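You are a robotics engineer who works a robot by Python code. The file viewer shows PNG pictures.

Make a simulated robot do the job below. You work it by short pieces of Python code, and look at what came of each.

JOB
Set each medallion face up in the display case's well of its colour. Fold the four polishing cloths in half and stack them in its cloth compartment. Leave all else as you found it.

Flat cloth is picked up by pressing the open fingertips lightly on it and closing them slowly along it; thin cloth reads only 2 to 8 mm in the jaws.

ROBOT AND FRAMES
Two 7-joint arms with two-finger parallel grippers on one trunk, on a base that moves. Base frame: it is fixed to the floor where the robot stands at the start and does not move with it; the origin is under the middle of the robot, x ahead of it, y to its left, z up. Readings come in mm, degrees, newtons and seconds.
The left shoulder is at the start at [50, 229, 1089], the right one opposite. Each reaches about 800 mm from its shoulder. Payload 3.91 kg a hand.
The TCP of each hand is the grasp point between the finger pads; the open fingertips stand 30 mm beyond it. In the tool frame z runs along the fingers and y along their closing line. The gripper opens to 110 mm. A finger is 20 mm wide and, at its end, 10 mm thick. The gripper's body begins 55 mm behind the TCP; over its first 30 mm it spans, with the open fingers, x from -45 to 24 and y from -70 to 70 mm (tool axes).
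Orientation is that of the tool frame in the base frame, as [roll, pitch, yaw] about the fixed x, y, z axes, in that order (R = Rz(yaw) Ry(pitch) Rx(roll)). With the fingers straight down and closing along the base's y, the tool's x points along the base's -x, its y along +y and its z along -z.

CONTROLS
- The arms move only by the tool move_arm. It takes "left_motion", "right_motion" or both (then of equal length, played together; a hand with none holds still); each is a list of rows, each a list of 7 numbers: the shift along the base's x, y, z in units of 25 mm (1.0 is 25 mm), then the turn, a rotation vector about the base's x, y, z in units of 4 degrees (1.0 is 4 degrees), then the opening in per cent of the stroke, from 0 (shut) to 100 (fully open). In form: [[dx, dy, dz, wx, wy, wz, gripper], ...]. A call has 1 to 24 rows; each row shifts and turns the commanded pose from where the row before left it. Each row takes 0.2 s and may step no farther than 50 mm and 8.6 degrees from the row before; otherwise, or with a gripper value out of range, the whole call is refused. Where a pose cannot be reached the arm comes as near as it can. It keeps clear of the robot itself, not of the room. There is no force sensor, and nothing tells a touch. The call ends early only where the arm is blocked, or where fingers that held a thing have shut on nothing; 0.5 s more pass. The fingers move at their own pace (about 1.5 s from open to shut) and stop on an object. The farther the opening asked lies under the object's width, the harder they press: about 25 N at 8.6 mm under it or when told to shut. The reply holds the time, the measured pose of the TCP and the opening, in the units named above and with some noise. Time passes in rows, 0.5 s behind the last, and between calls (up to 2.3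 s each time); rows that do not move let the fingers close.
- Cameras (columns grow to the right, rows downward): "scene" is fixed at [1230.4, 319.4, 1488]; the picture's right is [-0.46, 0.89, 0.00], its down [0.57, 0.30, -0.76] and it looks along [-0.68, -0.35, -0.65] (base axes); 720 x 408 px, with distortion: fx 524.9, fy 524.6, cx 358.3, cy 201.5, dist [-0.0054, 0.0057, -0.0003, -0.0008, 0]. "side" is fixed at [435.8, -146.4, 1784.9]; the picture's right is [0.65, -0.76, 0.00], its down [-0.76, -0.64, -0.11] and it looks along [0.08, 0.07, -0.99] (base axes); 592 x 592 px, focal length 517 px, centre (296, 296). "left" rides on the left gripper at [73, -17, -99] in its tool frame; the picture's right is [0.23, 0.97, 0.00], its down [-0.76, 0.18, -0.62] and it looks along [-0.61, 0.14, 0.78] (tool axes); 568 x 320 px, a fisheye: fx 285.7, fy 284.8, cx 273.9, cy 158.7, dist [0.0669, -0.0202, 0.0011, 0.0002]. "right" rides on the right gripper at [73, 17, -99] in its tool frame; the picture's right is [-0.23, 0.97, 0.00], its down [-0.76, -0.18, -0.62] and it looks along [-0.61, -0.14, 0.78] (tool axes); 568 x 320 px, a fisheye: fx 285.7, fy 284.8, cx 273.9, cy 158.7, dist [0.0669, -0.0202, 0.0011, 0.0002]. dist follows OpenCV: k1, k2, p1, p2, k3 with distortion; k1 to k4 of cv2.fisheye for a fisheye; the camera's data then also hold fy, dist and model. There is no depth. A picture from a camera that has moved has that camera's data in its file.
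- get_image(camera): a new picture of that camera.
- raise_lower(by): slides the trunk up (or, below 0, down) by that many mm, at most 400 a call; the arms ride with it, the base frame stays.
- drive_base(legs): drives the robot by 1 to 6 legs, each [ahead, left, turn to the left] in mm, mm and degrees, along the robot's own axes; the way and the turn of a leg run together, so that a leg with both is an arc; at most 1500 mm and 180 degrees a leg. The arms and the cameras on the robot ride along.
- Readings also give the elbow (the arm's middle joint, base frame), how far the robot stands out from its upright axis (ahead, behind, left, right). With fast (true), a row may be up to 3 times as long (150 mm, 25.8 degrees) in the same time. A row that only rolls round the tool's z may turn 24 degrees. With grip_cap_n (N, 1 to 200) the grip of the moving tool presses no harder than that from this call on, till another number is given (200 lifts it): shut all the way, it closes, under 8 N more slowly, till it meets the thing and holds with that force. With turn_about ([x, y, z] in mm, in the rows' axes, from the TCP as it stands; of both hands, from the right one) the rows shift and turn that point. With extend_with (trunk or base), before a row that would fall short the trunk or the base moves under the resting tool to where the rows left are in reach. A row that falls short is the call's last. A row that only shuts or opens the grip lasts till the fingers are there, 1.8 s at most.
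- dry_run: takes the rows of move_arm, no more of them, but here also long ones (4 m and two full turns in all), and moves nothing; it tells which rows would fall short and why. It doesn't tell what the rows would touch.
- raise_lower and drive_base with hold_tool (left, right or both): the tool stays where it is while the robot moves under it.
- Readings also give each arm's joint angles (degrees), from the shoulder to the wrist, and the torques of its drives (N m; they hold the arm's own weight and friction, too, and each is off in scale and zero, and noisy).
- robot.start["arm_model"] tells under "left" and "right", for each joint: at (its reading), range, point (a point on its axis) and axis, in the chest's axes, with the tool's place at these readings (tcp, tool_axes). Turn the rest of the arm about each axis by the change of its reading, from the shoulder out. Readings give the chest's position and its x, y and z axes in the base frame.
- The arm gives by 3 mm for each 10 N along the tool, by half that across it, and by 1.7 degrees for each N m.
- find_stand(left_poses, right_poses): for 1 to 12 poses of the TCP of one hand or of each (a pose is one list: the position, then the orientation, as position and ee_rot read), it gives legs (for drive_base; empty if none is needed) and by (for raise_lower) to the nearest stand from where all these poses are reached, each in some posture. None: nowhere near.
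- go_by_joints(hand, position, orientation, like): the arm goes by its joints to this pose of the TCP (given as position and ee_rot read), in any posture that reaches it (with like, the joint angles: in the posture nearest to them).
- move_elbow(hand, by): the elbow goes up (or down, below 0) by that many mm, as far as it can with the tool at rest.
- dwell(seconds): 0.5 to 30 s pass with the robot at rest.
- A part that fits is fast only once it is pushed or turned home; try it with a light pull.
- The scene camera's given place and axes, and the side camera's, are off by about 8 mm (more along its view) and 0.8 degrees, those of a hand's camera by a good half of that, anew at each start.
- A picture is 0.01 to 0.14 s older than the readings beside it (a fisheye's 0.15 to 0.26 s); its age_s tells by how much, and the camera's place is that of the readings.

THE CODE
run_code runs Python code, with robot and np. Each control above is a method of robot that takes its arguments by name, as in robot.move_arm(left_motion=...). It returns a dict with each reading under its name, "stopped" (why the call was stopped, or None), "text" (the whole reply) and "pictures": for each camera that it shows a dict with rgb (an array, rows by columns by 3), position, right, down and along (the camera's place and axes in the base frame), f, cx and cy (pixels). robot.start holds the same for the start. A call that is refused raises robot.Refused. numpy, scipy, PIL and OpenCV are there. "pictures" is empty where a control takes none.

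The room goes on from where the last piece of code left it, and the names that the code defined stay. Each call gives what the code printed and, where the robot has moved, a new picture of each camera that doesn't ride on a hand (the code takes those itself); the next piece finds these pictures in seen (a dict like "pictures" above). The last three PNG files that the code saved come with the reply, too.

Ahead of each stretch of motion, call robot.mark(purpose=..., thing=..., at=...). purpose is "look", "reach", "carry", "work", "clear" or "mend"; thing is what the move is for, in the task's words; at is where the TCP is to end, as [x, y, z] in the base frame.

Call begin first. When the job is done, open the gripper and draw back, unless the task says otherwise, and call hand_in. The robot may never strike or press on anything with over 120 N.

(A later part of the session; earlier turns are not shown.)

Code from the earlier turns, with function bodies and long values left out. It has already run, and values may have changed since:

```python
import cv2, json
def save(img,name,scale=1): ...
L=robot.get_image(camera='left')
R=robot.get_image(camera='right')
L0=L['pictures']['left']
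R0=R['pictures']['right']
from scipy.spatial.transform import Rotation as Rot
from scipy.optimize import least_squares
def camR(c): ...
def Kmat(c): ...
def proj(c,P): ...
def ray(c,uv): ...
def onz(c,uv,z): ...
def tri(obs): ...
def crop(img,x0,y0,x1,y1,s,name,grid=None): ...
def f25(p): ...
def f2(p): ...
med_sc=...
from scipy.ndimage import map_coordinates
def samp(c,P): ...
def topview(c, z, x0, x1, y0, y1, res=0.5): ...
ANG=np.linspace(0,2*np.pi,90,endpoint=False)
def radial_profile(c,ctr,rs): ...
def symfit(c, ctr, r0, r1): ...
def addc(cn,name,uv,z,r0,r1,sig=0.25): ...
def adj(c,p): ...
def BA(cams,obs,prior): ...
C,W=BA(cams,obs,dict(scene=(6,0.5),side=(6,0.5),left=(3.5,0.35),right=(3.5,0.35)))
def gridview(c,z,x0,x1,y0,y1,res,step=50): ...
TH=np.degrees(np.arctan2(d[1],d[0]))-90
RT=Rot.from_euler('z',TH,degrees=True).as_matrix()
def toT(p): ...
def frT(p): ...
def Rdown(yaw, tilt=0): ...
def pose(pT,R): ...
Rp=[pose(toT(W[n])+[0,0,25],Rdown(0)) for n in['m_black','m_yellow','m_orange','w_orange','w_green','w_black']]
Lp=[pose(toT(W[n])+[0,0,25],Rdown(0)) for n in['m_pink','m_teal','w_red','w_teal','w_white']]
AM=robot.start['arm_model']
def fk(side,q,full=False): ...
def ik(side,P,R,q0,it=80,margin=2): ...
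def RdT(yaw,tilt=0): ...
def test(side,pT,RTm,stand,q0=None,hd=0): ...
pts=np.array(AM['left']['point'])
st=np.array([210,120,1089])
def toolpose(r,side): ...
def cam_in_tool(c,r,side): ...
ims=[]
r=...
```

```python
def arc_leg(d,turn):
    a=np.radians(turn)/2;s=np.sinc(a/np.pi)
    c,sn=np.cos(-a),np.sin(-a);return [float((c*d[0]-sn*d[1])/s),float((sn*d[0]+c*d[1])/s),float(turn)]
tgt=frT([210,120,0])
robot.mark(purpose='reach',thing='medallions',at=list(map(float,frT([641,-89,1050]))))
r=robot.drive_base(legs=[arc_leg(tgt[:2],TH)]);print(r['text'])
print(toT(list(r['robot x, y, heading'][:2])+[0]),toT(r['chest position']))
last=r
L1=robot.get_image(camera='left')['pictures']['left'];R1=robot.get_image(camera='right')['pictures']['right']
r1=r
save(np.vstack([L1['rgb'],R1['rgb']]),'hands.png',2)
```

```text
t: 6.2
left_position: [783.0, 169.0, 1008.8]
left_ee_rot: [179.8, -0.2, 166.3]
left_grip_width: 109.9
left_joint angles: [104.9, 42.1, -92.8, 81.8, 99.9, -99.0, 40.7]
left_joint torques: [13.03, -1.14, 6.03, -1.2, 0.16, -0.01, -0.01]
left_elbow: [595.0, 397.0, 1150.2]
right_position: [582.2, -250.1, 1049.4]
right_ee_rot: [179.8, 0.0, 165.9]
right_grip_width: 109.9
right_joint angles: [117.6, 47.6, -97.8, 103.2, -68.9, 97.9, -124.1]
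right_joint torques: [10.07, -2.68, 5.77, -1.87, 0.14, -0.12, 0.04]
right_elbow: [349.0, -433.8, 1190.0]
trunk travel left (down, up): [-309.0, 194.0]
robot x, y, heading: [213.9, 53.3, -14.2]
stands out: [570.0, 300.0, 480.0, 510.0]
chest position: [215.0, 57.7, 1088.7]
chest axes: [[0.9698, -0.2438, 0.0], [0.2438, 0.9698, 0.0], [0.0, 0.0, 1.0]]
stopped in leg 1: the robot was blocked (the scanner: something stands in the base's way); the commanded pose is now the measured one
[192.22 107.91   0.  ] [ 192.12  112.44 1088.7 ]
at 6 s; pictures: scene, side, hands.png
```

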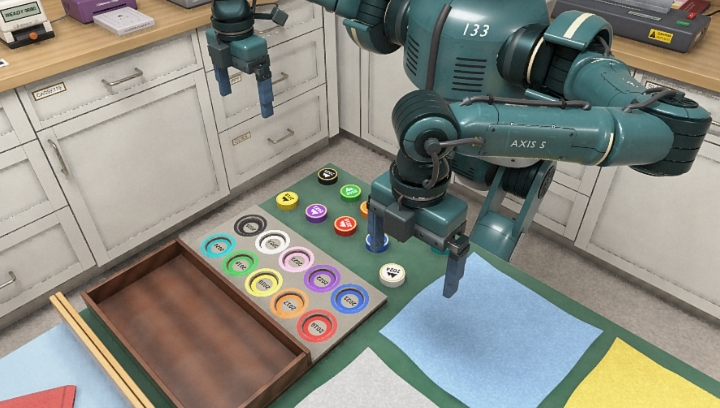

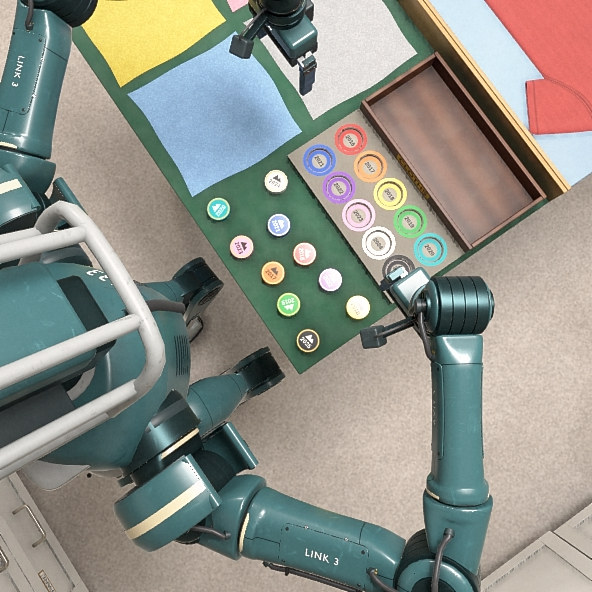

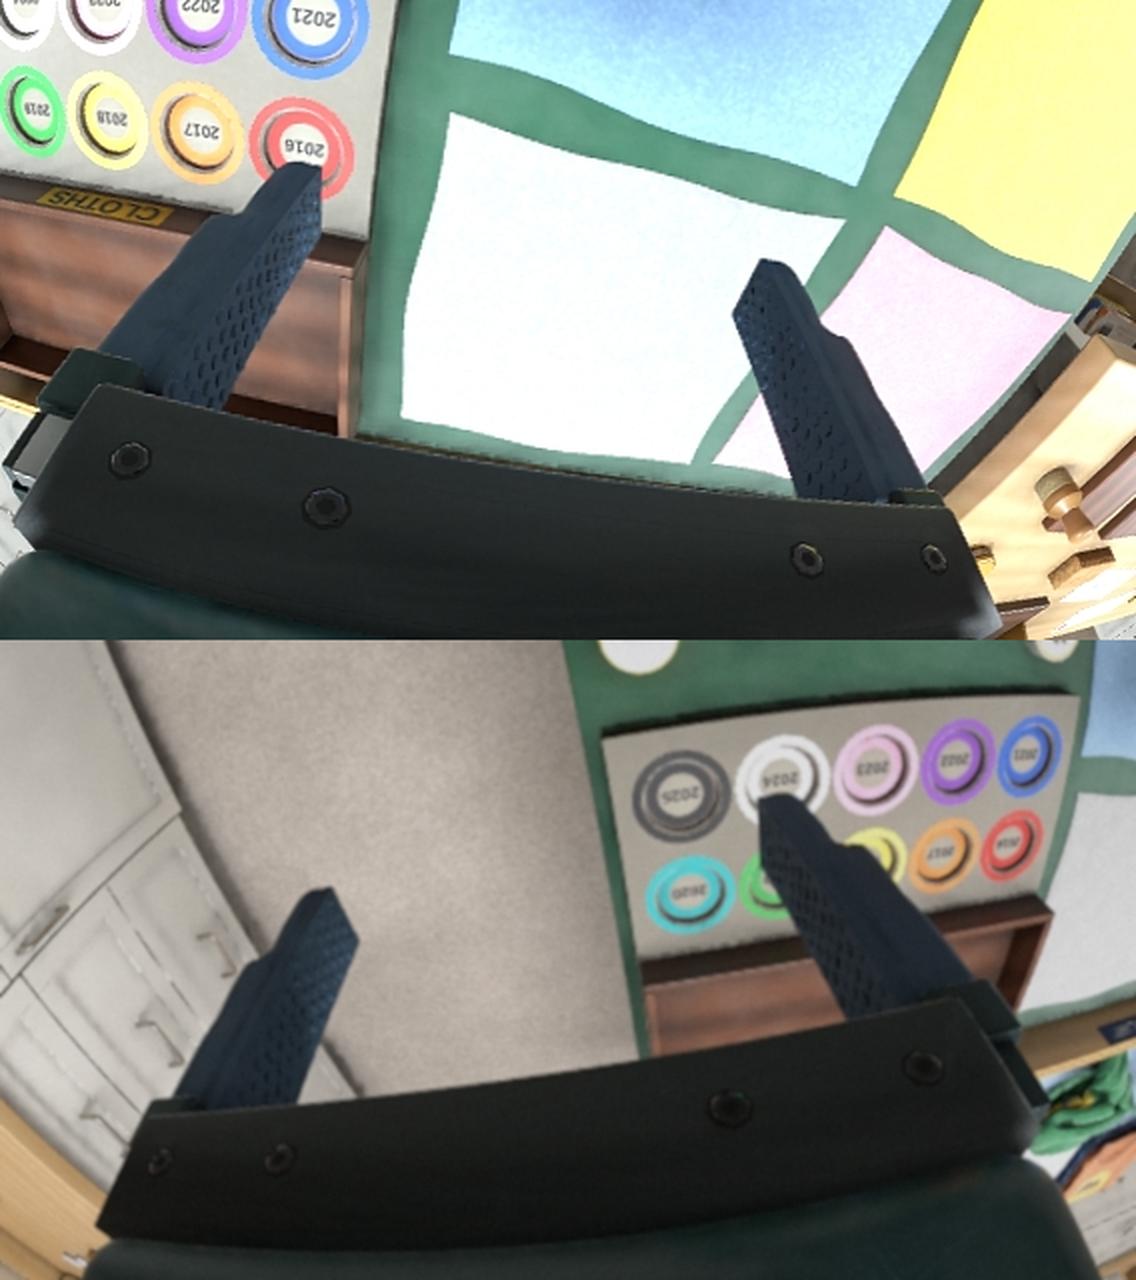

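```python
from scipy.spatial.transform import Slerp
grip=dict(left=100.,right=100.)
def curT(side,r=None):
    p,R=toolpose(last if r is None else r,side);return toT(p),RT.T@R
def mkrows(side,wps,n,p0=None,R0=None,g0=None,ease=True,rnd=0.35):
    # wps: list of (pos in table axes, R in table axes or None, grip % or None); corners are rounded; n rows
    pc,Rc=curT(side);p0=pc if p0 is None else np.array(p0,float);R0=Rc if R0 is None else R0
    Ps=[p0];Rs=[R0];Gs=[grip[side] if g0 is None else g0]
    for p,R,g in wps:
        Ps.append(np.array(p,float));Rs.append(Rs[-1] if R is None else R);Gs.append(Gs[-1] if g is None else g)
    Ps=np.array(Ps);Rs=Rot.from_matrix(np.array(Rs))
    seg=np.maximum(np.maximum(np.linalg.norm(np.diff(Ps,axis=0),axis=1),np.degrees((Rs[1:]*Rs[:-1].inv()).magnitude())*5),1e-3)
    S=np.r_[0,np.cumsum(seg)]
    t=np.linspace(0,1,n+1)
    if ease:
        tt=np.linspace(0,1,401);v=np.minimum(1,np.minimum(tt/0.2+0.15,(1-tt)/0.3+0.1));cs=np.r_[0,np.cumsum((v[1:]+v[:-1])/2)];t=np.interp(t,tt,cs/cs[-1])
    s=t*S[-1];P=np.stack([np.interp(s,S,Ps[:,k]) for k in range(3)],1)
    for i in range(1,len(Ps)-1):
        h=rnd*min(seg[i-1],seg[i])
        if h<=0: continue
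        a=Ps[i]+(Ps[i-1]-Ps[i])*h/seg[i-1];b=Ps[i]+(Ps[i+1]-Ps[i])*h/seg[i]
        for j in np.where(np.abs(s-S[i])<h)[0]:
            w=(s[j]-S[i]+h)/(2*h);P[j]=(1-w)**2*a+2*w*(1-w)*Ps[i]+w*w*b
    Rr=Slerp(S,Rs)(np.clip(s,0,S[-1]));G=np.interp(s,S,Gs)
    return rows_from(P,Rr,G)
def rows_from(P,Rr,G):
    dP=frT(np.diff(P,axis=0))/25;dR=frT(np.degrees((Rr[1:]*Rr[:-1].inv()).as_rotvec()))/4
    return np.c_[dP,dR,np.array(G)[1:]].tolist()
def hold(g,n=1): return [[0,0,0,0,0,0,float(g)]]*n
def go(left=None,right=None,**kw):
    global last
    a={}
    if left is not None:a['left_motion']=left;grip['left']=left[-1][6]
    if right is not None:a['right_motion']=right;grip['right']=right[-1][6]
    r=robot.move_arm(**a,**kw);last=r
    if r['stopped']:print('STOPPED',r['stopped'])
    return r
def go1(side,rows,**kw): return go(**{side:rows},**kw)
def mark(purpose,thing,pT): robot.mark(purpose=purpose,thing=thing,at=[float(x) for x in frT(pT)])
def show(side):
    p,R=curT(side);e=Rot.from_matrix(R@RdT(0).T).as_rotvec()
    print(side,'T',p,'rot',np.degrees(e),'w',last[side+'_grip_width'],'q',last[side+'_joint angles'],'tq',last[side+'_joint torques'])
shots=[]
def snap(side):
    c=robot.get_image(camera=side)['pictures'][side];c=dict(c);c['r']=last;c['side']=side;c['w']=last[side+'_grip_width'];shots.append(c);return c
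pm=toT(W['m_yellow']);tg=np.array([pm[0],pm[1],807+30+50])
mark('reach','yellow medallion',tg)
rows=mkrows('right',[(tg,RdT(0),60/1.1)],8)
print(robot.dry_run(right_motion=rows)['text'])
go(right=rows);show('right');print(last['text'])
c=snap('right');save(c['rgb'],'a.png',2.5)
```

```text
every row is in reach
right T [599.41 -31.48 886.9 ] rot [-0.    0.1   0.22] w 58.7 q [101.7, 42.4, -106.0, 114.8, -85.4, 79.1, -108.3] tq [10.39, -1.28, 5.89, -0.58, 0.09, -0.14, 0.09]
t: 8.4
left_position: [782.9, 168.9, 1008.9]
left_ee_rot: [179.8, -0.2, 166.3]
left_grip_width: 109.9
left_joint angles: [104.9, 42.0, -92.8, 81.8, 99.9, -99.0, 40.7]
left_joint torques: [13.15, -1.18, 6.31, -1.12, 0.1, -0.1, 0.03]
left_elbow: [595.0, 397.0, 1150.2]
right_position: [569.8, -188.7, 886.9]
right_ee_rot: [180.0, -0.1, 164.9]
right_grip_width: 58.7
right_joint angles: [101.7, 42.4, -106.0, 114.8, -85.4, 79.1, -108.3]
right_joint torques: [10.39, -1.28, 5.89, -0.58, 0.09, -0.14, 0.09]
right_elbow: [391.1, -424.0, 1132.1]
right joints allow a turn about the tool's z of: [280.0, -60.0]
trunk travel left (down, up): [-309.0, 194.0]
robot x, y, heading: [213.9, 53.3, -14.2]
stands out: [570.0, 300.0, 480.0, 490.0]
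chest position: [215.0, 57.7, 1088.4]
chest axes: [[0.9698, -0.2438, 0.0], [0.2438, 0.9698, 0.0], [0.0, 0.0, 1.0]]
at 8 s; pictures: scene, side, a.png
```

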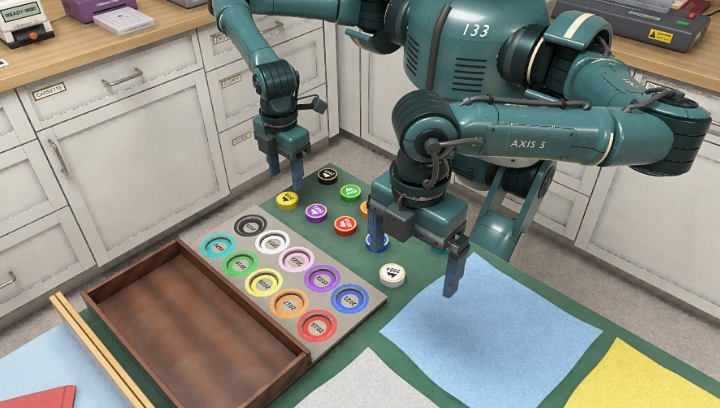

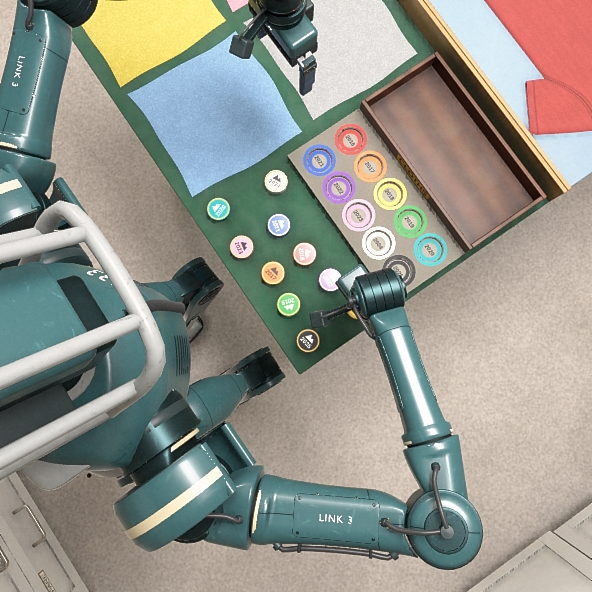

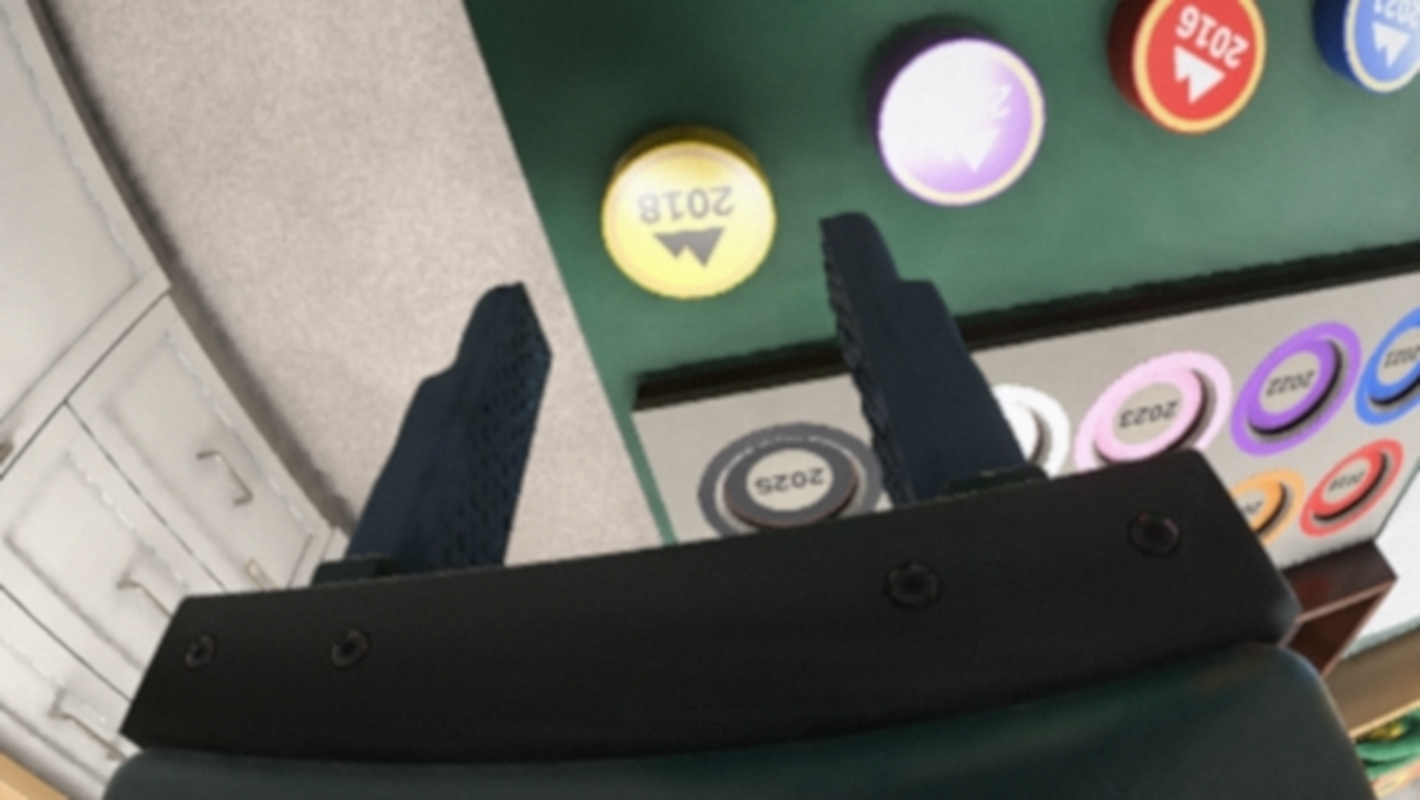

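```python
MED={k:W['m_'+k].copy() for k in med_sc}   # top centres of the medallions where they now lie (None while held)
WELL={k:W['w_'+k].copy() for k in med_sc}
CT={s:cam_in_tool(c,robot.start,s) for s,c in(('left',L0),('right',R0))}
BODY=dict(right=np.array([(0,250),(70,234),(122,222),(375,188),(480,172),(525,235),(568,300),(568,320),(0,320)]),
          left=np.array([(0,225),(15,190),(35,170),(75,172),(80,190),(250,226),(440,240),(478,245),(510,320),(0,320)]))
def gripmask(c,held=False):
    side=c['side'];m=np.zeros(c['rgb'].shape[:2],np.uint8);cv2.fillPoly(m,[BODY[side].astype(np.int32)],1)
    for sy in(-1,1):
        h=c['w']/2
        P=[[x,sy*y,z] for x in(-12,12) for y,z in((h-2,33),(h+14,33),(h-2,-55),(h+24,-55),(h+20,10))]
        cv2.fillConvexPoly(m,cv2.convexHull(proj(CT[side],P).astype(np.int32)),1)
    if held:
        P=[[24*np.cos(a),24*np.sin(a),z] for a in ANG for z in(18,38)]
        cv2.fillConvexPoly(m,cv2.convexHull(proj(CT[side],P).astype(np.int32)),1)
    return cv2.dilate(m,np.ones((5,5),np.uint8))
def edgepts(c,ctr,rad,win,mask,n=48,ex=None,ey=None,thr=6):
    a=np.linspace(0,2*np.pi,n,endpoint=False);rs=np.arange(-win,win+.01,0.25)+rad
    ex=np.array([1.,0,0]) if ex is None else ex;ey=np.array([0,1.,0]) if ey is None else ey
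    D=np.cos(a)[:,None]*ex+np.sin(a)[:,None]*ey
    P=ctr+rs[None,:,None]*D[:,None,:];uv=proj(c,P.reshape(-1,3)).reshape(n,len(rs),2)
    H,Wd=c['rgb'].shape[:2];ok=((uv[...,0]>1)&(uv[...,0]<Wd-2)&(uv[...,1]>1)&(uv[...,1]<H-2)).all(1)
    if not ok.any():return []
    im=cv2.GaussianBlur(c['rgb'].astype(np.float32),(0,0),0.7)
    I=np.stack([map_coordinates(im[:,:,k],[uv[...,1],uv[...,0]],order=3,mode='nearest',prefilter=False) for k in range(3)],-1)
    G=np.linalg.norm(np.gradient(I,axis=1),axis=2)*4;out=[]
    for i in np.where(ok)[0]:
        if mask is not None and mask[uv[i,:,1].astype(int),uv[i,:,0].astype(int)].any():continue
        j=G[i].argmax()
        if j in(0,len(rs)-1) or G[i,j]<thr:continue
        dj=0.5*(G[i,j-1]-G[i,j+1])/(G[i,j-1]-2*G[i,j]+G[i,j+1]-1e-9)
        out.append(proj(c,ctr+(rs[j]+0.25*dj)*D[i])[0])
    return out
RW,RM=31.8,21.9
def pnp(c,held=False,init=None,draw=None,wins=(4,2.5,1.5),verbose=True):
    mask=gripmask(c,held);x=np.zeros(6) if init is None else np.array(init,float)
    feats=[(p,RW) for p in WELL.values()]+[(p,RM) for p in MED.values() if p is not None and np.linalg.norm(p[:2]-min(WELL.values(),key=lambda w:np.linalg.norm(w-p))[:2])>20]
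    for win in wins:
        cc=adj(c,x);U=[];CC=[];RR=[]
        for p,rad in feats:
            if (p-cc['position'])@cc['along']<20:continue
            e=edgepts(cc,p,rad,win,mask);U+=e;CC+=[p]*len(e);RR+=[rad]*len(e)
        U=np.array(U);CC=np.array(CC);RR=np.array(RR)
        def res(x):
            d=adj(c,x);Q=onz(d,U,CC[:,2]);v=Q-CC;rr=np.linalg.norm(v,axis=1)
            Pp=CC+v/rr[:,None]*RR[:,None];T=np.cross([0,0,1.],v/rr[:,None])
            u0=proj(d,Pp);t=proj(d,Pp+0.1*T)-u0;t/=np.linalg.norm(t,axis=1)[:,None]
            return np.r_[((U-u0)[:,0]*t[:,1]-(U-u0)[:,1]*t[:,0])/0.5,x[:3]/8,x[3:]/1.0]
        s=least_squares(res,x,loss='cauchy',f_scale=1);x=s.x
    cc=adj(c,x)
    if verbose:print('pnp',toT(x[:3]),toT(x[3:]),'n',len(U),'med px',np.median(np.abs(s.fun[:-6]))*.5)
    if draw:
        im=cv2.resize(c['rgb'],None,fx=2.5,fy=2.5,interpolation=cv2.INTER_CUBIC)
        for u in U:cv2.circle(im,tuple(((u+.5)*2.5).astype(int)),1,(255,0,0),-1)
        for p,rad in feats:
            if (p-cc['position'])@cc['along']<20:continue
            for u in proj(cc,p+rad*np.c_[np.cos(ANG),np.sin(ANG),0*ANG]):cv2.circle(im,tuple(((u+.5)*2.5).astype(int)),0,(0,0,255),-1)
        save(im,draw)
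    c['fit']=cc;c['x']=x;return cc
for cc_,s_,r_ in((L0,'left',robot.start),(R0,'right',robot.start),(L1,'left',r1),(R1,'right',r1)):
    cc_['side']=s_;cc_['w']=109.9;cc_['r']=r_;pnp(cc_,wins=(6,4,2.5,1.5),draw='b.png' if cc_ is L1 else None)
pnp(c,draw='a.png')
def f4(p,dy=0): return ((p[0]+.5)/4-.5+110,(p[1]-dy+.5)/4-.5+60)
im=(255*(c['rgb']/255.)**0.5).astype(np.uint8);crop(im,180,70,380,190,7,'c.png',10)
```

```text
pnp [-0.48 -1.44 -0.56] [-0.18 -0.11 -0.24] n 326 med px 0.20007389489018473
pnp [-0.52  2.92  0.11] [-0.43 -0.13 -0.19] n 406 med px 0.11908396733078327
pnp [-0.78 -1.59 -1.2 ] [-0.38  0.13 -0.42] n 233 med px 0.21706617385011792
pnp [-1.76  1.53  0.3 ] [-0.46 -0.02 -0.21] n 366 med px 0.16092483979510416
pnp [-2.12  0.55  0.64] [-0.39 -0.2  -0.14] n 314 med px 0.3505440119821076
at 8 s; pictures: b.png, a.png, c.png
```

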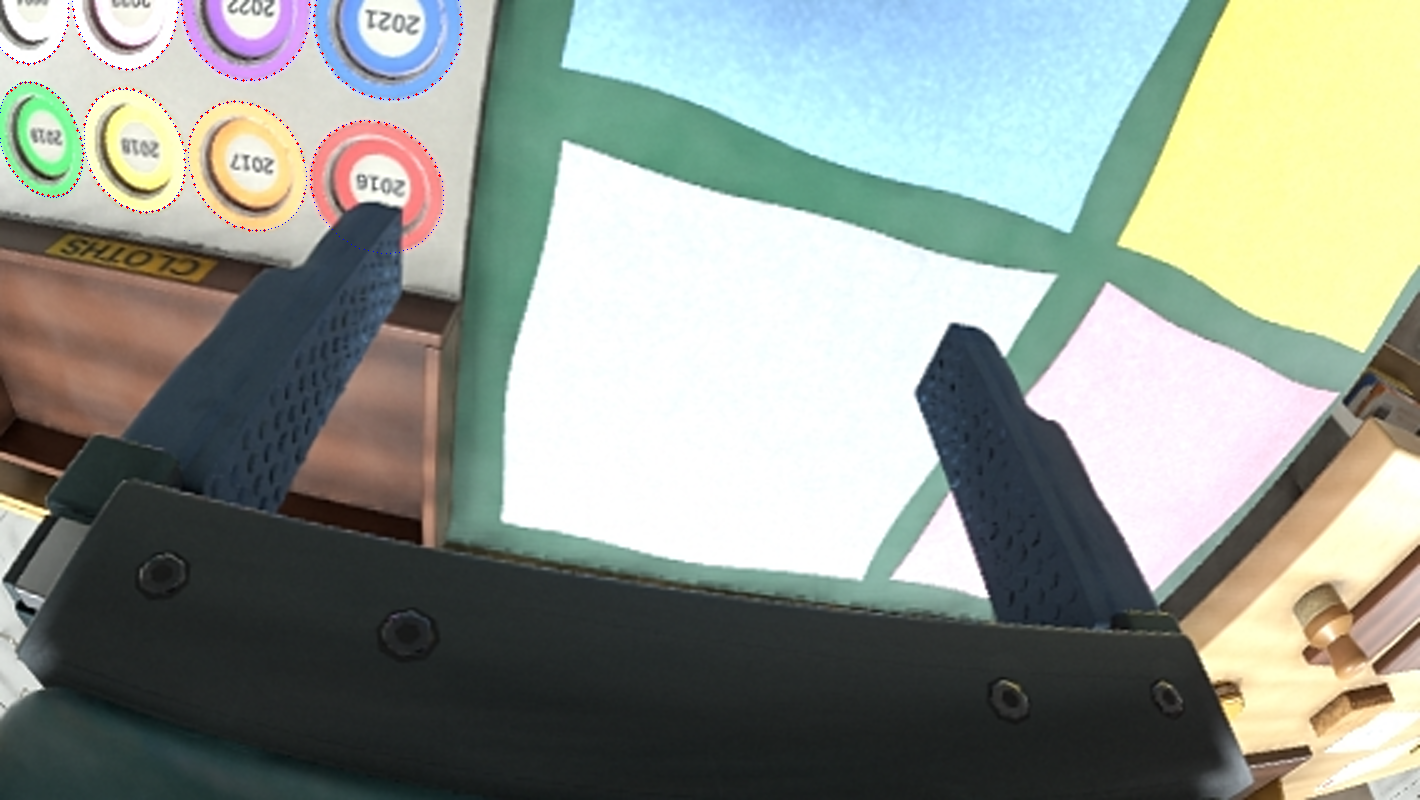

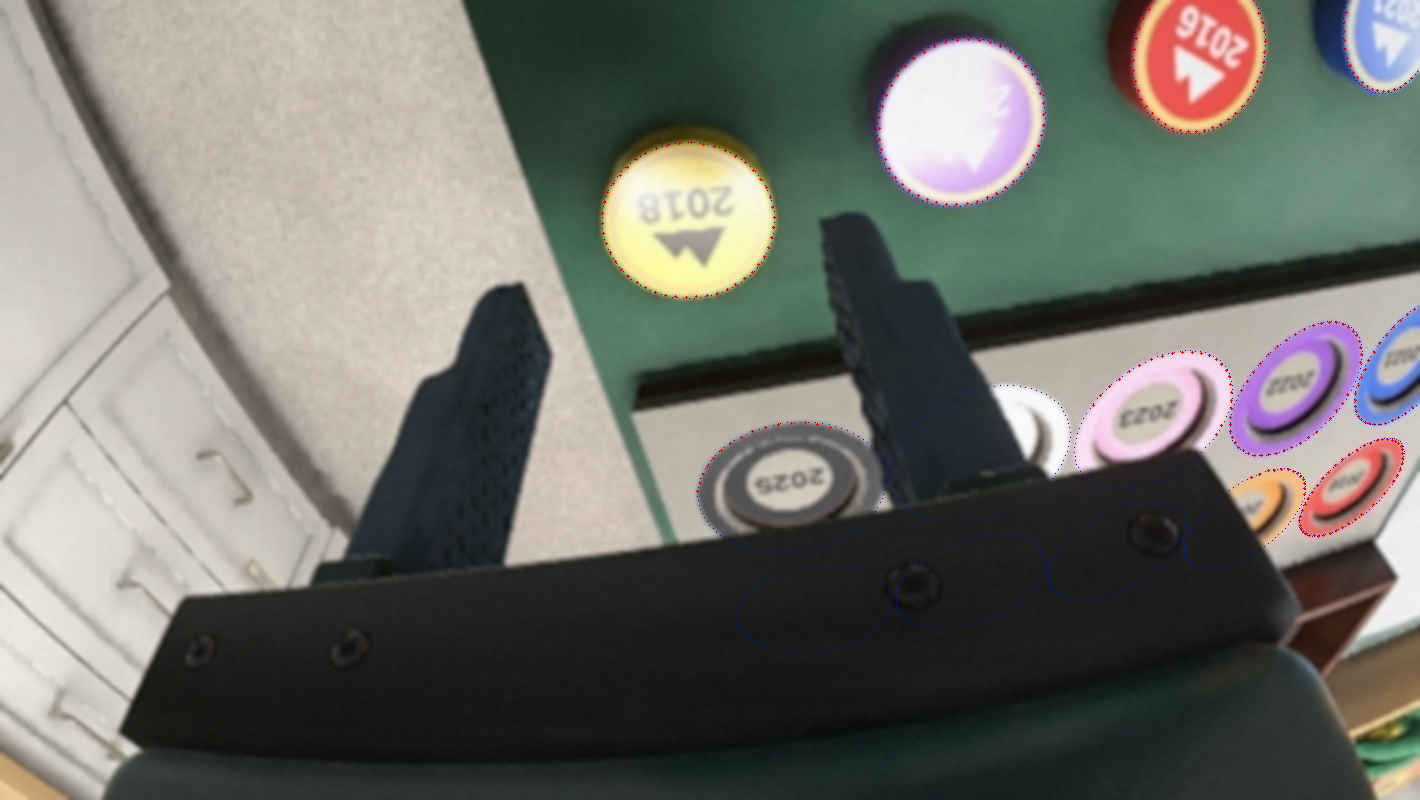

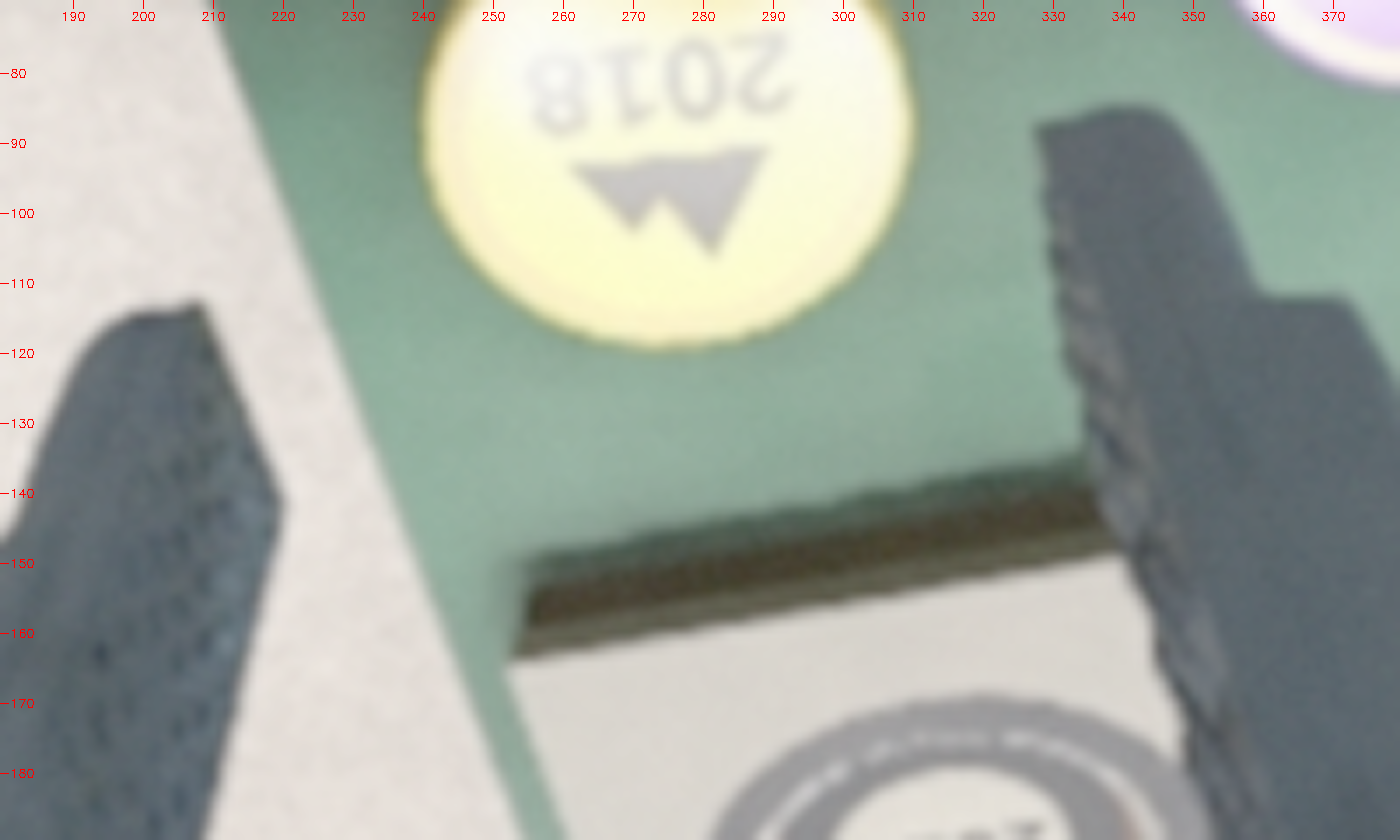

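```python
CT0={k:dict(v) for k,v in CT.items()}
FO=dict(right=[(109.9,10,-1,f4((222,815),560)),(109.9,-10,-1,f4((278,922),560)),(109.9,10,1,f4((1077,635),560)),(109.9,-10,1,f4((1083,775),560)),
 (58.7,10,-1,(208.3,112.3)),(58.7,-10,-1,(220.2,141.5)),(58.7,10,1,(327.2,87.7))],
 left=[(109.9,10,-1,f4((203,93))),(109.9,-10,-1,f4((202,228))),(109.9,10,1,f4((1082,278))),(109.9,-10,1,f4((1025,388)))])
def fcal(side,rec_sig=1.5,rec0=0,rot0=(0,0,0),rsig=0.3):
    def res(x):
        d=adj(CT0[side],x[:6]);P=[[xx*(1+x[7]/10),sy*(w/2+x[6]),30] for w,xx,sy,u in FO[side]]
        return np.r_[((proj(d,P)-np.array([o[3] for o in FO[side]]))/0.5).ravel(),x[:3]/5,(x[3:6]-rot0)/rsig,(x[6]-rec0)/rec_sig,x[7]/0.5]
    s=least_squares(res,np.zeros(8));print(side,s.x,'sd',np.sqrt(np.diag(np.linalg.inv(s.jac.T@s.jac))),'res',s.fun[:2*len(FO[side])]*.5)
    return adj(CT0[side],s.x[:6])
CT['right']=fcal('right',rot0=np.array([0.3,-0.1,0.15]));CT['left']=fcal('left',rot0=np.array([0.25,0,0.25]))
def truetool(c):
    # tool pose in table axes from the fitted camera
    cc=c['fit'];ct=CT[c['side']];R=camR(cc).T@camR(ct);p=cc['position']-R@ct['position']
    return toT(p),RT.T@R
def tiperr(c,verbose=True):
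    p,R=truetool(c);p0,R0_=curT(c['side'],c['r']);e=(p+R[:,2]*30)-(p0+R0_[:,2]*30)
    if verbose:print(c['side'],'tip true',p+R[:,2]*30,'true-told',e,'rot',np.degrees(Rot.from_matrix(R@R0_.T).as_rotvec()))
    return e
for q in(R0,R1,c,L0,L1):tiperr(q)
```

```text
right [-2.24  2.26  3.61  0.56 -0.09 -0.02  1.01 -0.39] sd [0.85 0.75 1.05 0.24 0.29 0.16 0.36 0.13] res [-0.25 -0.59  0.03  0.38  0.02  0.49 -0.33 -0.84 -0.06  0.02  0.36  0.57  0.21 -0.03]
left [-0.47  2.56  5.73  0.41  0.   -0.06  1.81 -0.38] sd [1.55 0.89 2.46 0.26 0.29 0.18 1.12 0.23] res [ 0.13  0.23 -0.12  0.04  0.12 -0.33 -0.1   0.04]
right tip true [ 468.76  -87.52 1023.18] true-told [-2.31  0.06  3.58] rot [ 0.09  0.11 -0.21]
right tip true [ 623.51  -88.19 1023.36] true-told [-4.07 -0.86  3.96] rot [ 0.11  0.09 -0.22]
right tip true [595.26 -32.83 861.32] true-told [-4.1  -1.35  4.42] rot [ 0.16 -0.14 -0.2 ]
left tip true [439.85 372.15 983.8 ] true-told [-0.03 -3.91  5.3 ] rot [ 0.22  0.   -0.31]
left tip true [709.17 365.11 982.75] true-told [-1.26 -4.82  3.95] rot [ 0.04  0.14 -0.5 ]
at 8 s; pictures: none, as the robot has not moved
```

```python
ERR=dict(right=tiperr(c,False),left=tiperr(L1,False))
GD=7.0
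pm=toT(MED['yellow']);tg=pm+[0,0,30-GD]-ERR['right']
mark('reach','yellow medallion',tg)
rows=mkrows('right',[(tg,RdT(0),58/1.1)],4)+hold(36/1.1)
go(right=rows);show('right')
MED['yellow']=None
c=snap('right');pnp(c,held=True,draw='a.png');tiperr(c)
def heldfit(c,draw=None):
    # centre of the held medallion's top face in the tool frame
    ct=dict(CT[c['side']]);ct['rgb']=c['rgb'];mask=gripmask(c);x=np.array([0,0,30-GD])
    for win in(4,2.5,1.5):
        U=np.array(edgepts(ct,x,RM,win,mask,n=72))
        def res(y): return np.r_[(np.linalg.norm(onz(ct,U,y[2])-y,axis=1)-RM)/0.2,(y[2]-30+GD)/1.5]
        s=least_squares(res,x,loss='cauchy');x=s.x
    print('held',x,len(U),np.median(np.abs(s.fun))*.2)
    if draw:
        im=cv2.resize(c['rgb'],None,fx=2.5,fy=2.5,interpolation=cv2.INTER_CUBIC)
        for u in U:cv2.circle(im,tuple(((u+.5)*2.5).astype(int)),1,(255,0,0),-1)
        save(im,draw)
    return x
h=heldfit(c,'b.png');p,R=truetool(c);print(p+R@h,pm)
```

```text
right T [604.   -29.71 839.  ] rot [ 0.    0.1  -0.38] w 36.0 q [97.3, 40.6, -110.0, 112.5, -90.5, 73.9, -107.5] tq [10.66, -1.54, 5.67, -0.17, 0.12, -0.11, 0.02]
pnp [-4.14  1.11  4.56] [-1.38 -0.34 -0.14] n 156 med px 0.30054176725361814
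right tip true [598.17 -33.05 817.99] true-told [-5.78 -3.34  8.99] rot [-0.88 -0.21 -0.18]
Traceback (most recent call last):
  File "code14", line 16, in heldfit
    s=least_squares(res,x,loss='cauchy');x=s.x
  File "code14", line 15, in res
    def res(y): return np.r_[(np.linalg.norm(onz(ct,U,y[2])-y,axis=1)-RM)/0.2,(y[2]-30+GD)/1.5]
                                             ~~~^^^^^^^^^^^
  File "code2", line 36, in onz
    d=ray(c,uv); t=(z-c['position'][2])/d[:,2]; return c['position']+d*t[:,None]
  File "code2", line 23, in ray
    x=(uv[:,0]-c['cx'])/c['f']; y=(uv[:,1]-c['cy'])/c.get('fy',c['f'])
       ~~^^^^^
IndexError: index 0 is out of bounds for axis 1 with size 0
at 10 s; pictures: scene, side, a.png
```

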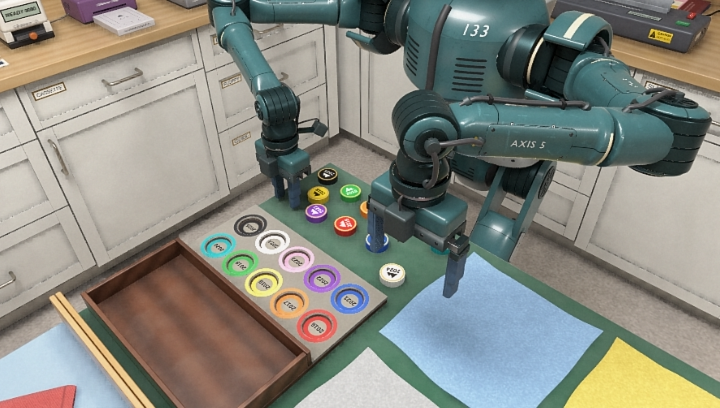

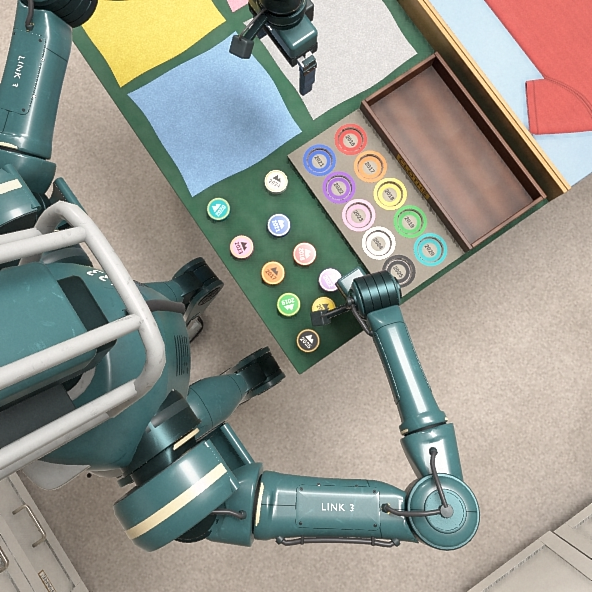

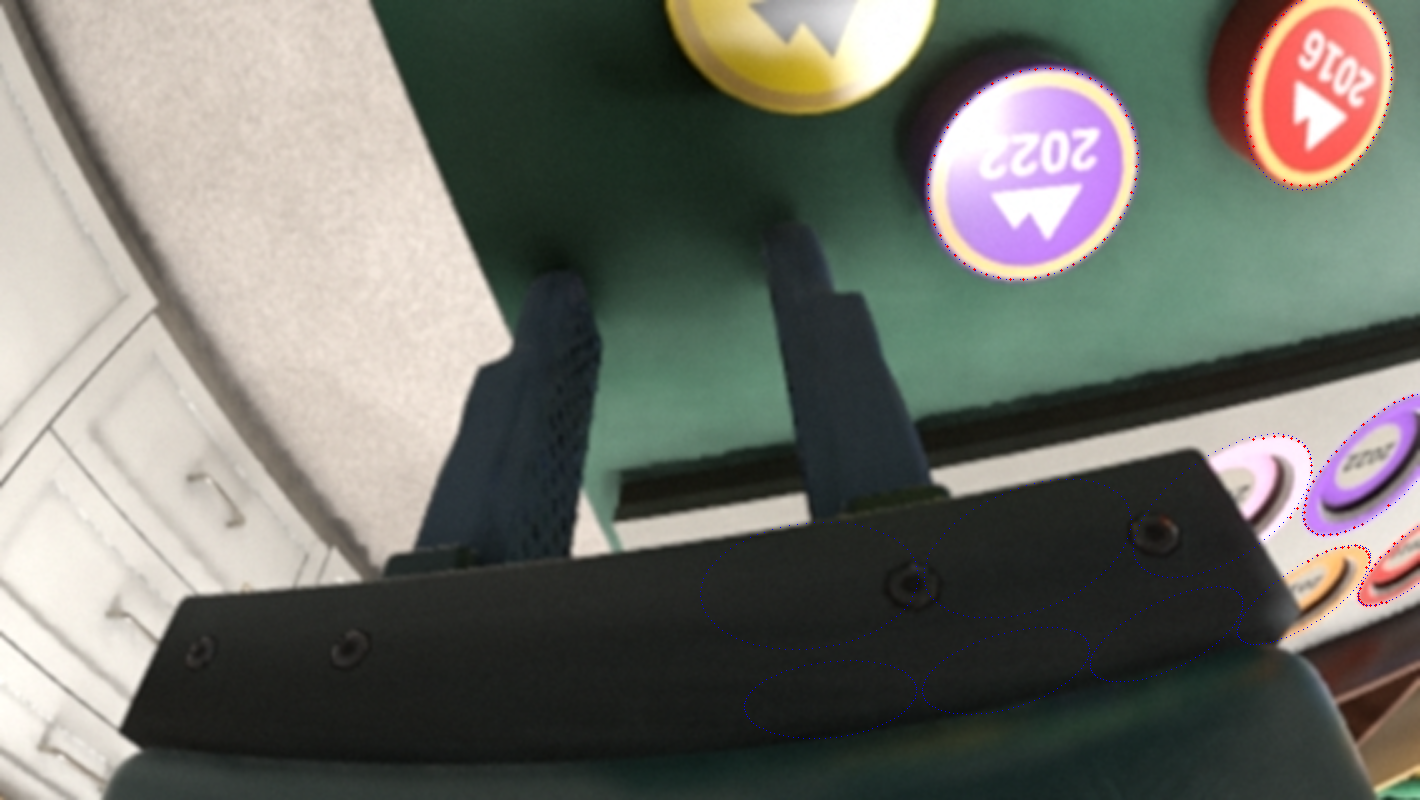

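```python
def fixed(name):
    p=robot.get_image(camera=name)['pictures'][name];d=dict(C[name]);d['rgb']=p['rgb'];return d
sc=fixed('scene');sd=fixed('side')
s=10;x0,y0=255,150
im=crop(sc['rgb'],x0,y0,375,235,s,'a.png',10)
p,R=curT('right')
for e,col in((np.zeros(3),(255,0,0)),(ERR['right'],(0,255,0))):
  for x in(-10,10):
    for y in(-28,-18,18,28):
        u=(proj(sc,frT(p+e+R@[x,y,30]))[0]-[x0,y0]+.5)*s;cv2.drawMarker(im,(int(u[0]),int(u[1])),col,0,8,1)
save(im,'a.png')
crop(sd['rgb'],270,250,400,370,8,'b.png',10)
print(last['text'])
```

```text
t: 10.3
left_position: [783.0, 169.0, 1008.9]
left_ee_rot: [179.8, -0.2, 166.3]
left_grip_width: 109.9
left_joint angles: [104.9, 42.0, -92.8, 81.8, 100.0, -99.0, 40.6]
left_joint torques: [13.17, -0.93, 5.56, -1.58, 0.09, -0.01, 0.04]
left_elbow: [595.0, 397.0, 1150.2]
right_position: [574.7, -188.2, 839.0]
right_ee_rot: [-180.0, -0.1, 164.3]
right_grip_width: 36.0
right_joint angles: [97.3, 40.6, -110.0, 112.5, -90.5, 73.9, -107.5]
right_joint torques: [10.66, -1.54, 5.67, -0.17, 0.12, -0.11, 0.02]
right_elbow: [401.0, -418.9, 1113.2]
right joints allow a turn about the tool's z of: [280.0, -60.0]
trunk travel left (down, up): [-309.0, 194.0]
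robot x, y, heading: [213.9, 53.3, -14.2]
stands out: [570.0, 300.0, 480.0, 480.0]
chest position: [215.0, 57.7, 1087.9]
chest axes: [[0.9698, -0.2438, 0.0], [0.2438, 0.9698, 0.0], [0.0, 0.0, 1.0]]
at 10 s; pictures: a.png, b.png
```

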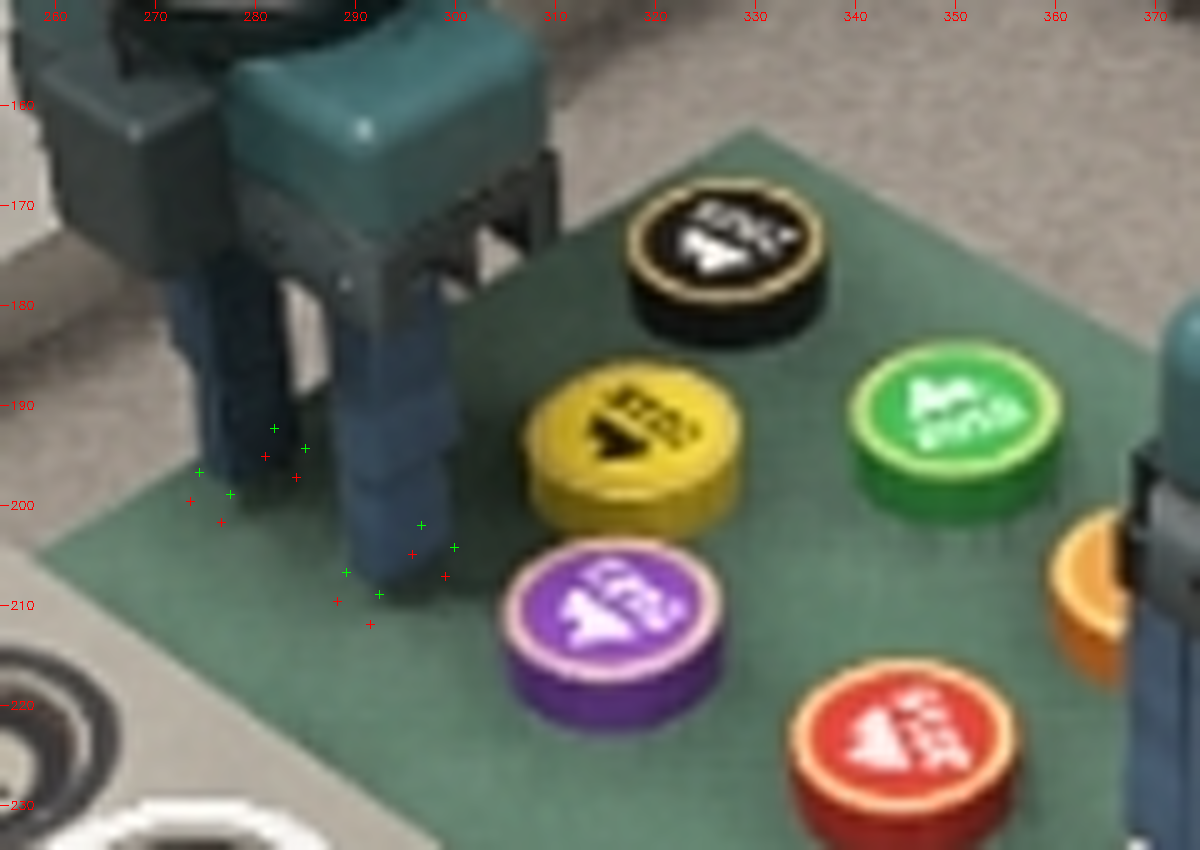

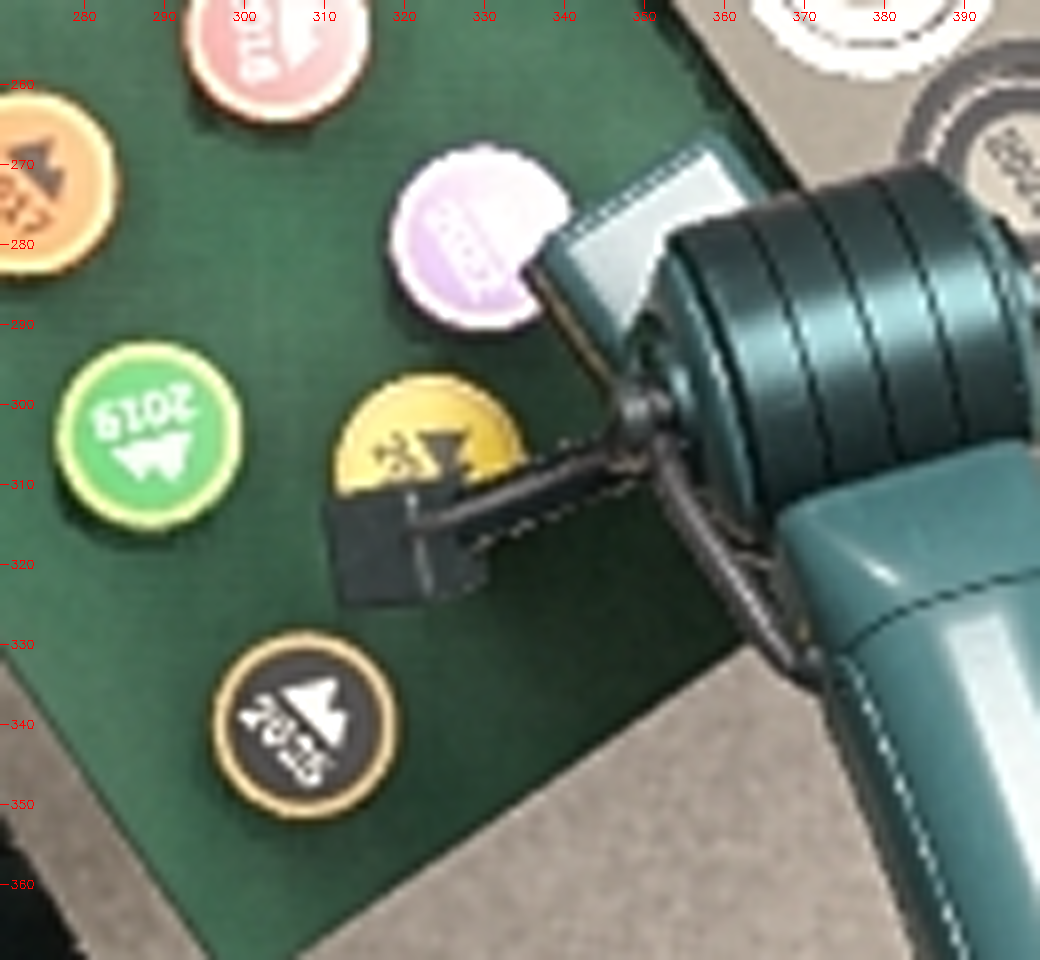

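```python
c2=c
acc=np.mean([robot.get_image(camera='right')['pictures']['right']['rgb'].astype(np.float32) for i in range(6)],0)
im=(255*np.clip(acc/110.,0,1)**0.7).astype(np.uint8);crop(im,190,75,360,185,8,'a.png',10)
def locate(k,guess,cn=('scene','side')):
    out=[]
    for c_ in [dict(scene=sc,side=sd)[n] for n in cn]:
        x=np.array(guess,float)
        p=symfit(c_,x,16,23);p=symfit(c_,p,16,23);out.append(p)
    return out
g=onz(sc,(317.8,192.5),820.5)[0];print([toT(p) for p in locate('yellow',g)])
MED['yellow']=locate('yellow',g)[0]
def pnp2(c,held=False,rot0=None,rsig=0.15,wins=(4,2.5,1.5),draw=None,freeR=False):
    mask=gripmask(c,held);rot0=frT(ROT0[c['side']]) if rot0 is None else rot0;x=np.r_[frT(POS0[c['side']]),rot0]
    feats=[(p,RW) for p in WELL.values()]+[(p,RM) for p in MED.values() if p is not None and np.linalg.norm(p[:2]-min(WELL.values(),key=lambda w:np.linalg.norm(w-p))[:2])>20]
    dr=np.zeros(2)
    for win in wins:
        cc=adj(c,x);U=[];CC=[];RR=[]
        for p,rad in feats:
            if (p-cc['position'])@cc['along']<20:continue
            e=edgepts(cc,p,rad,win,mask);U+=e;CC+=[p]*len(e);RR+=[rad]*len(e)
        U=np.array(U);CC=np.array(CC);RR=np.array(RR)
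        def res(x):
            d=adj(c,x);Q=onz(d,U,CC[:,2]);v=Q-CC;rr=np.linalg.norm(v,axis=1)
            Pp=CC+v/rr[:,None]*(RR+np.where(RR>30,x[6],x[7]))[:,None];T=np.cross([0,0,1.],v/rr[:,None])
            u0=proj(d,Pp);t=proj(d,Pp+0.1*T)-u0;t/=np.linalg.norm(t,axis=1)[:,None]
            return np.r_[((U-u0)[:,0]*t[:,1]-(U-u0)[:,1]*t[:,0])/0.5,x[:3]/8,(x[3:6]-rot0)/rsig*3,x[6:]/0.3]
        s=least_squares(res,np.r_[x,dr],loss='cauchy' if win>2 else 'soft_l1',f_scale=1.5);x=s.x[:6];dr=s.x[6:]
    cc=adj(c,x);print('pnp',toT(x[:3]),toT(x[3:]),'dr',dr,'n',len(U),'med px %.2f'%(np.median(np.abs(s.fun[:-8]))*.5))
    if draw:
        im=cv2.resize(c['rgb'],None,fx=2.5,fy=2.5,interpolation=cv2.INTER_CUBIC)
        for u in U:cv2.circle(im,tuple(((u+.5)*2.5).astype(int)),1,(255,0,0),-1)
        save(im,draw)
    c['fit']=cc;c['x']=x;return cc
ROT0=dict(right=np.array([-0.44,-0.08,-0.2]),left=np.array([-0.28,0,-0.33]));POS0=dict(right=np.array([-2,1,0.5]),left=np.array([-0.7,-1.5,-1]))
pnp2(c2);pnp2(c2,rsig=3,draw='b.png')
y=MED['yellow'];MED['yellow']=W['m_yellow']
for q in(R0,R1,shots[0]):pnp2(q,rsig=3)
MED['yellow']=y
```

```text
[array([545.61,   3.28, 820.5 ]), array([545.35,   2.62, 820.5 ])]
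pnp [-2.43  0.87 -0.16] [-0.31 -0.33 -0.21] dr [-0.22 -0.61] n 189 med px 0.25
pnp [-2.27  0.69 -0.57] [-0.17 -0.3  -0.2 ] dr [-0.21 -0.63] n 189 med px 0.25
pnp [-0.4   2.9  -0.11] [-0.41 -0.14 -0.17] dr [-0.24 -0.13] n 399 med px 0.15
pnp [-0.23  1.16 -0.01] [-0.38  0.15 -0.16] dr [-0.32  0.24] n 363 med px 0.11
pnp [-1.89  0.21  0.11] [-0.3  -0.23 -0.06] dr [-0.35 -0.42] n 316 med px 0.16
at 10 s; pictures: a.png, b.png
```

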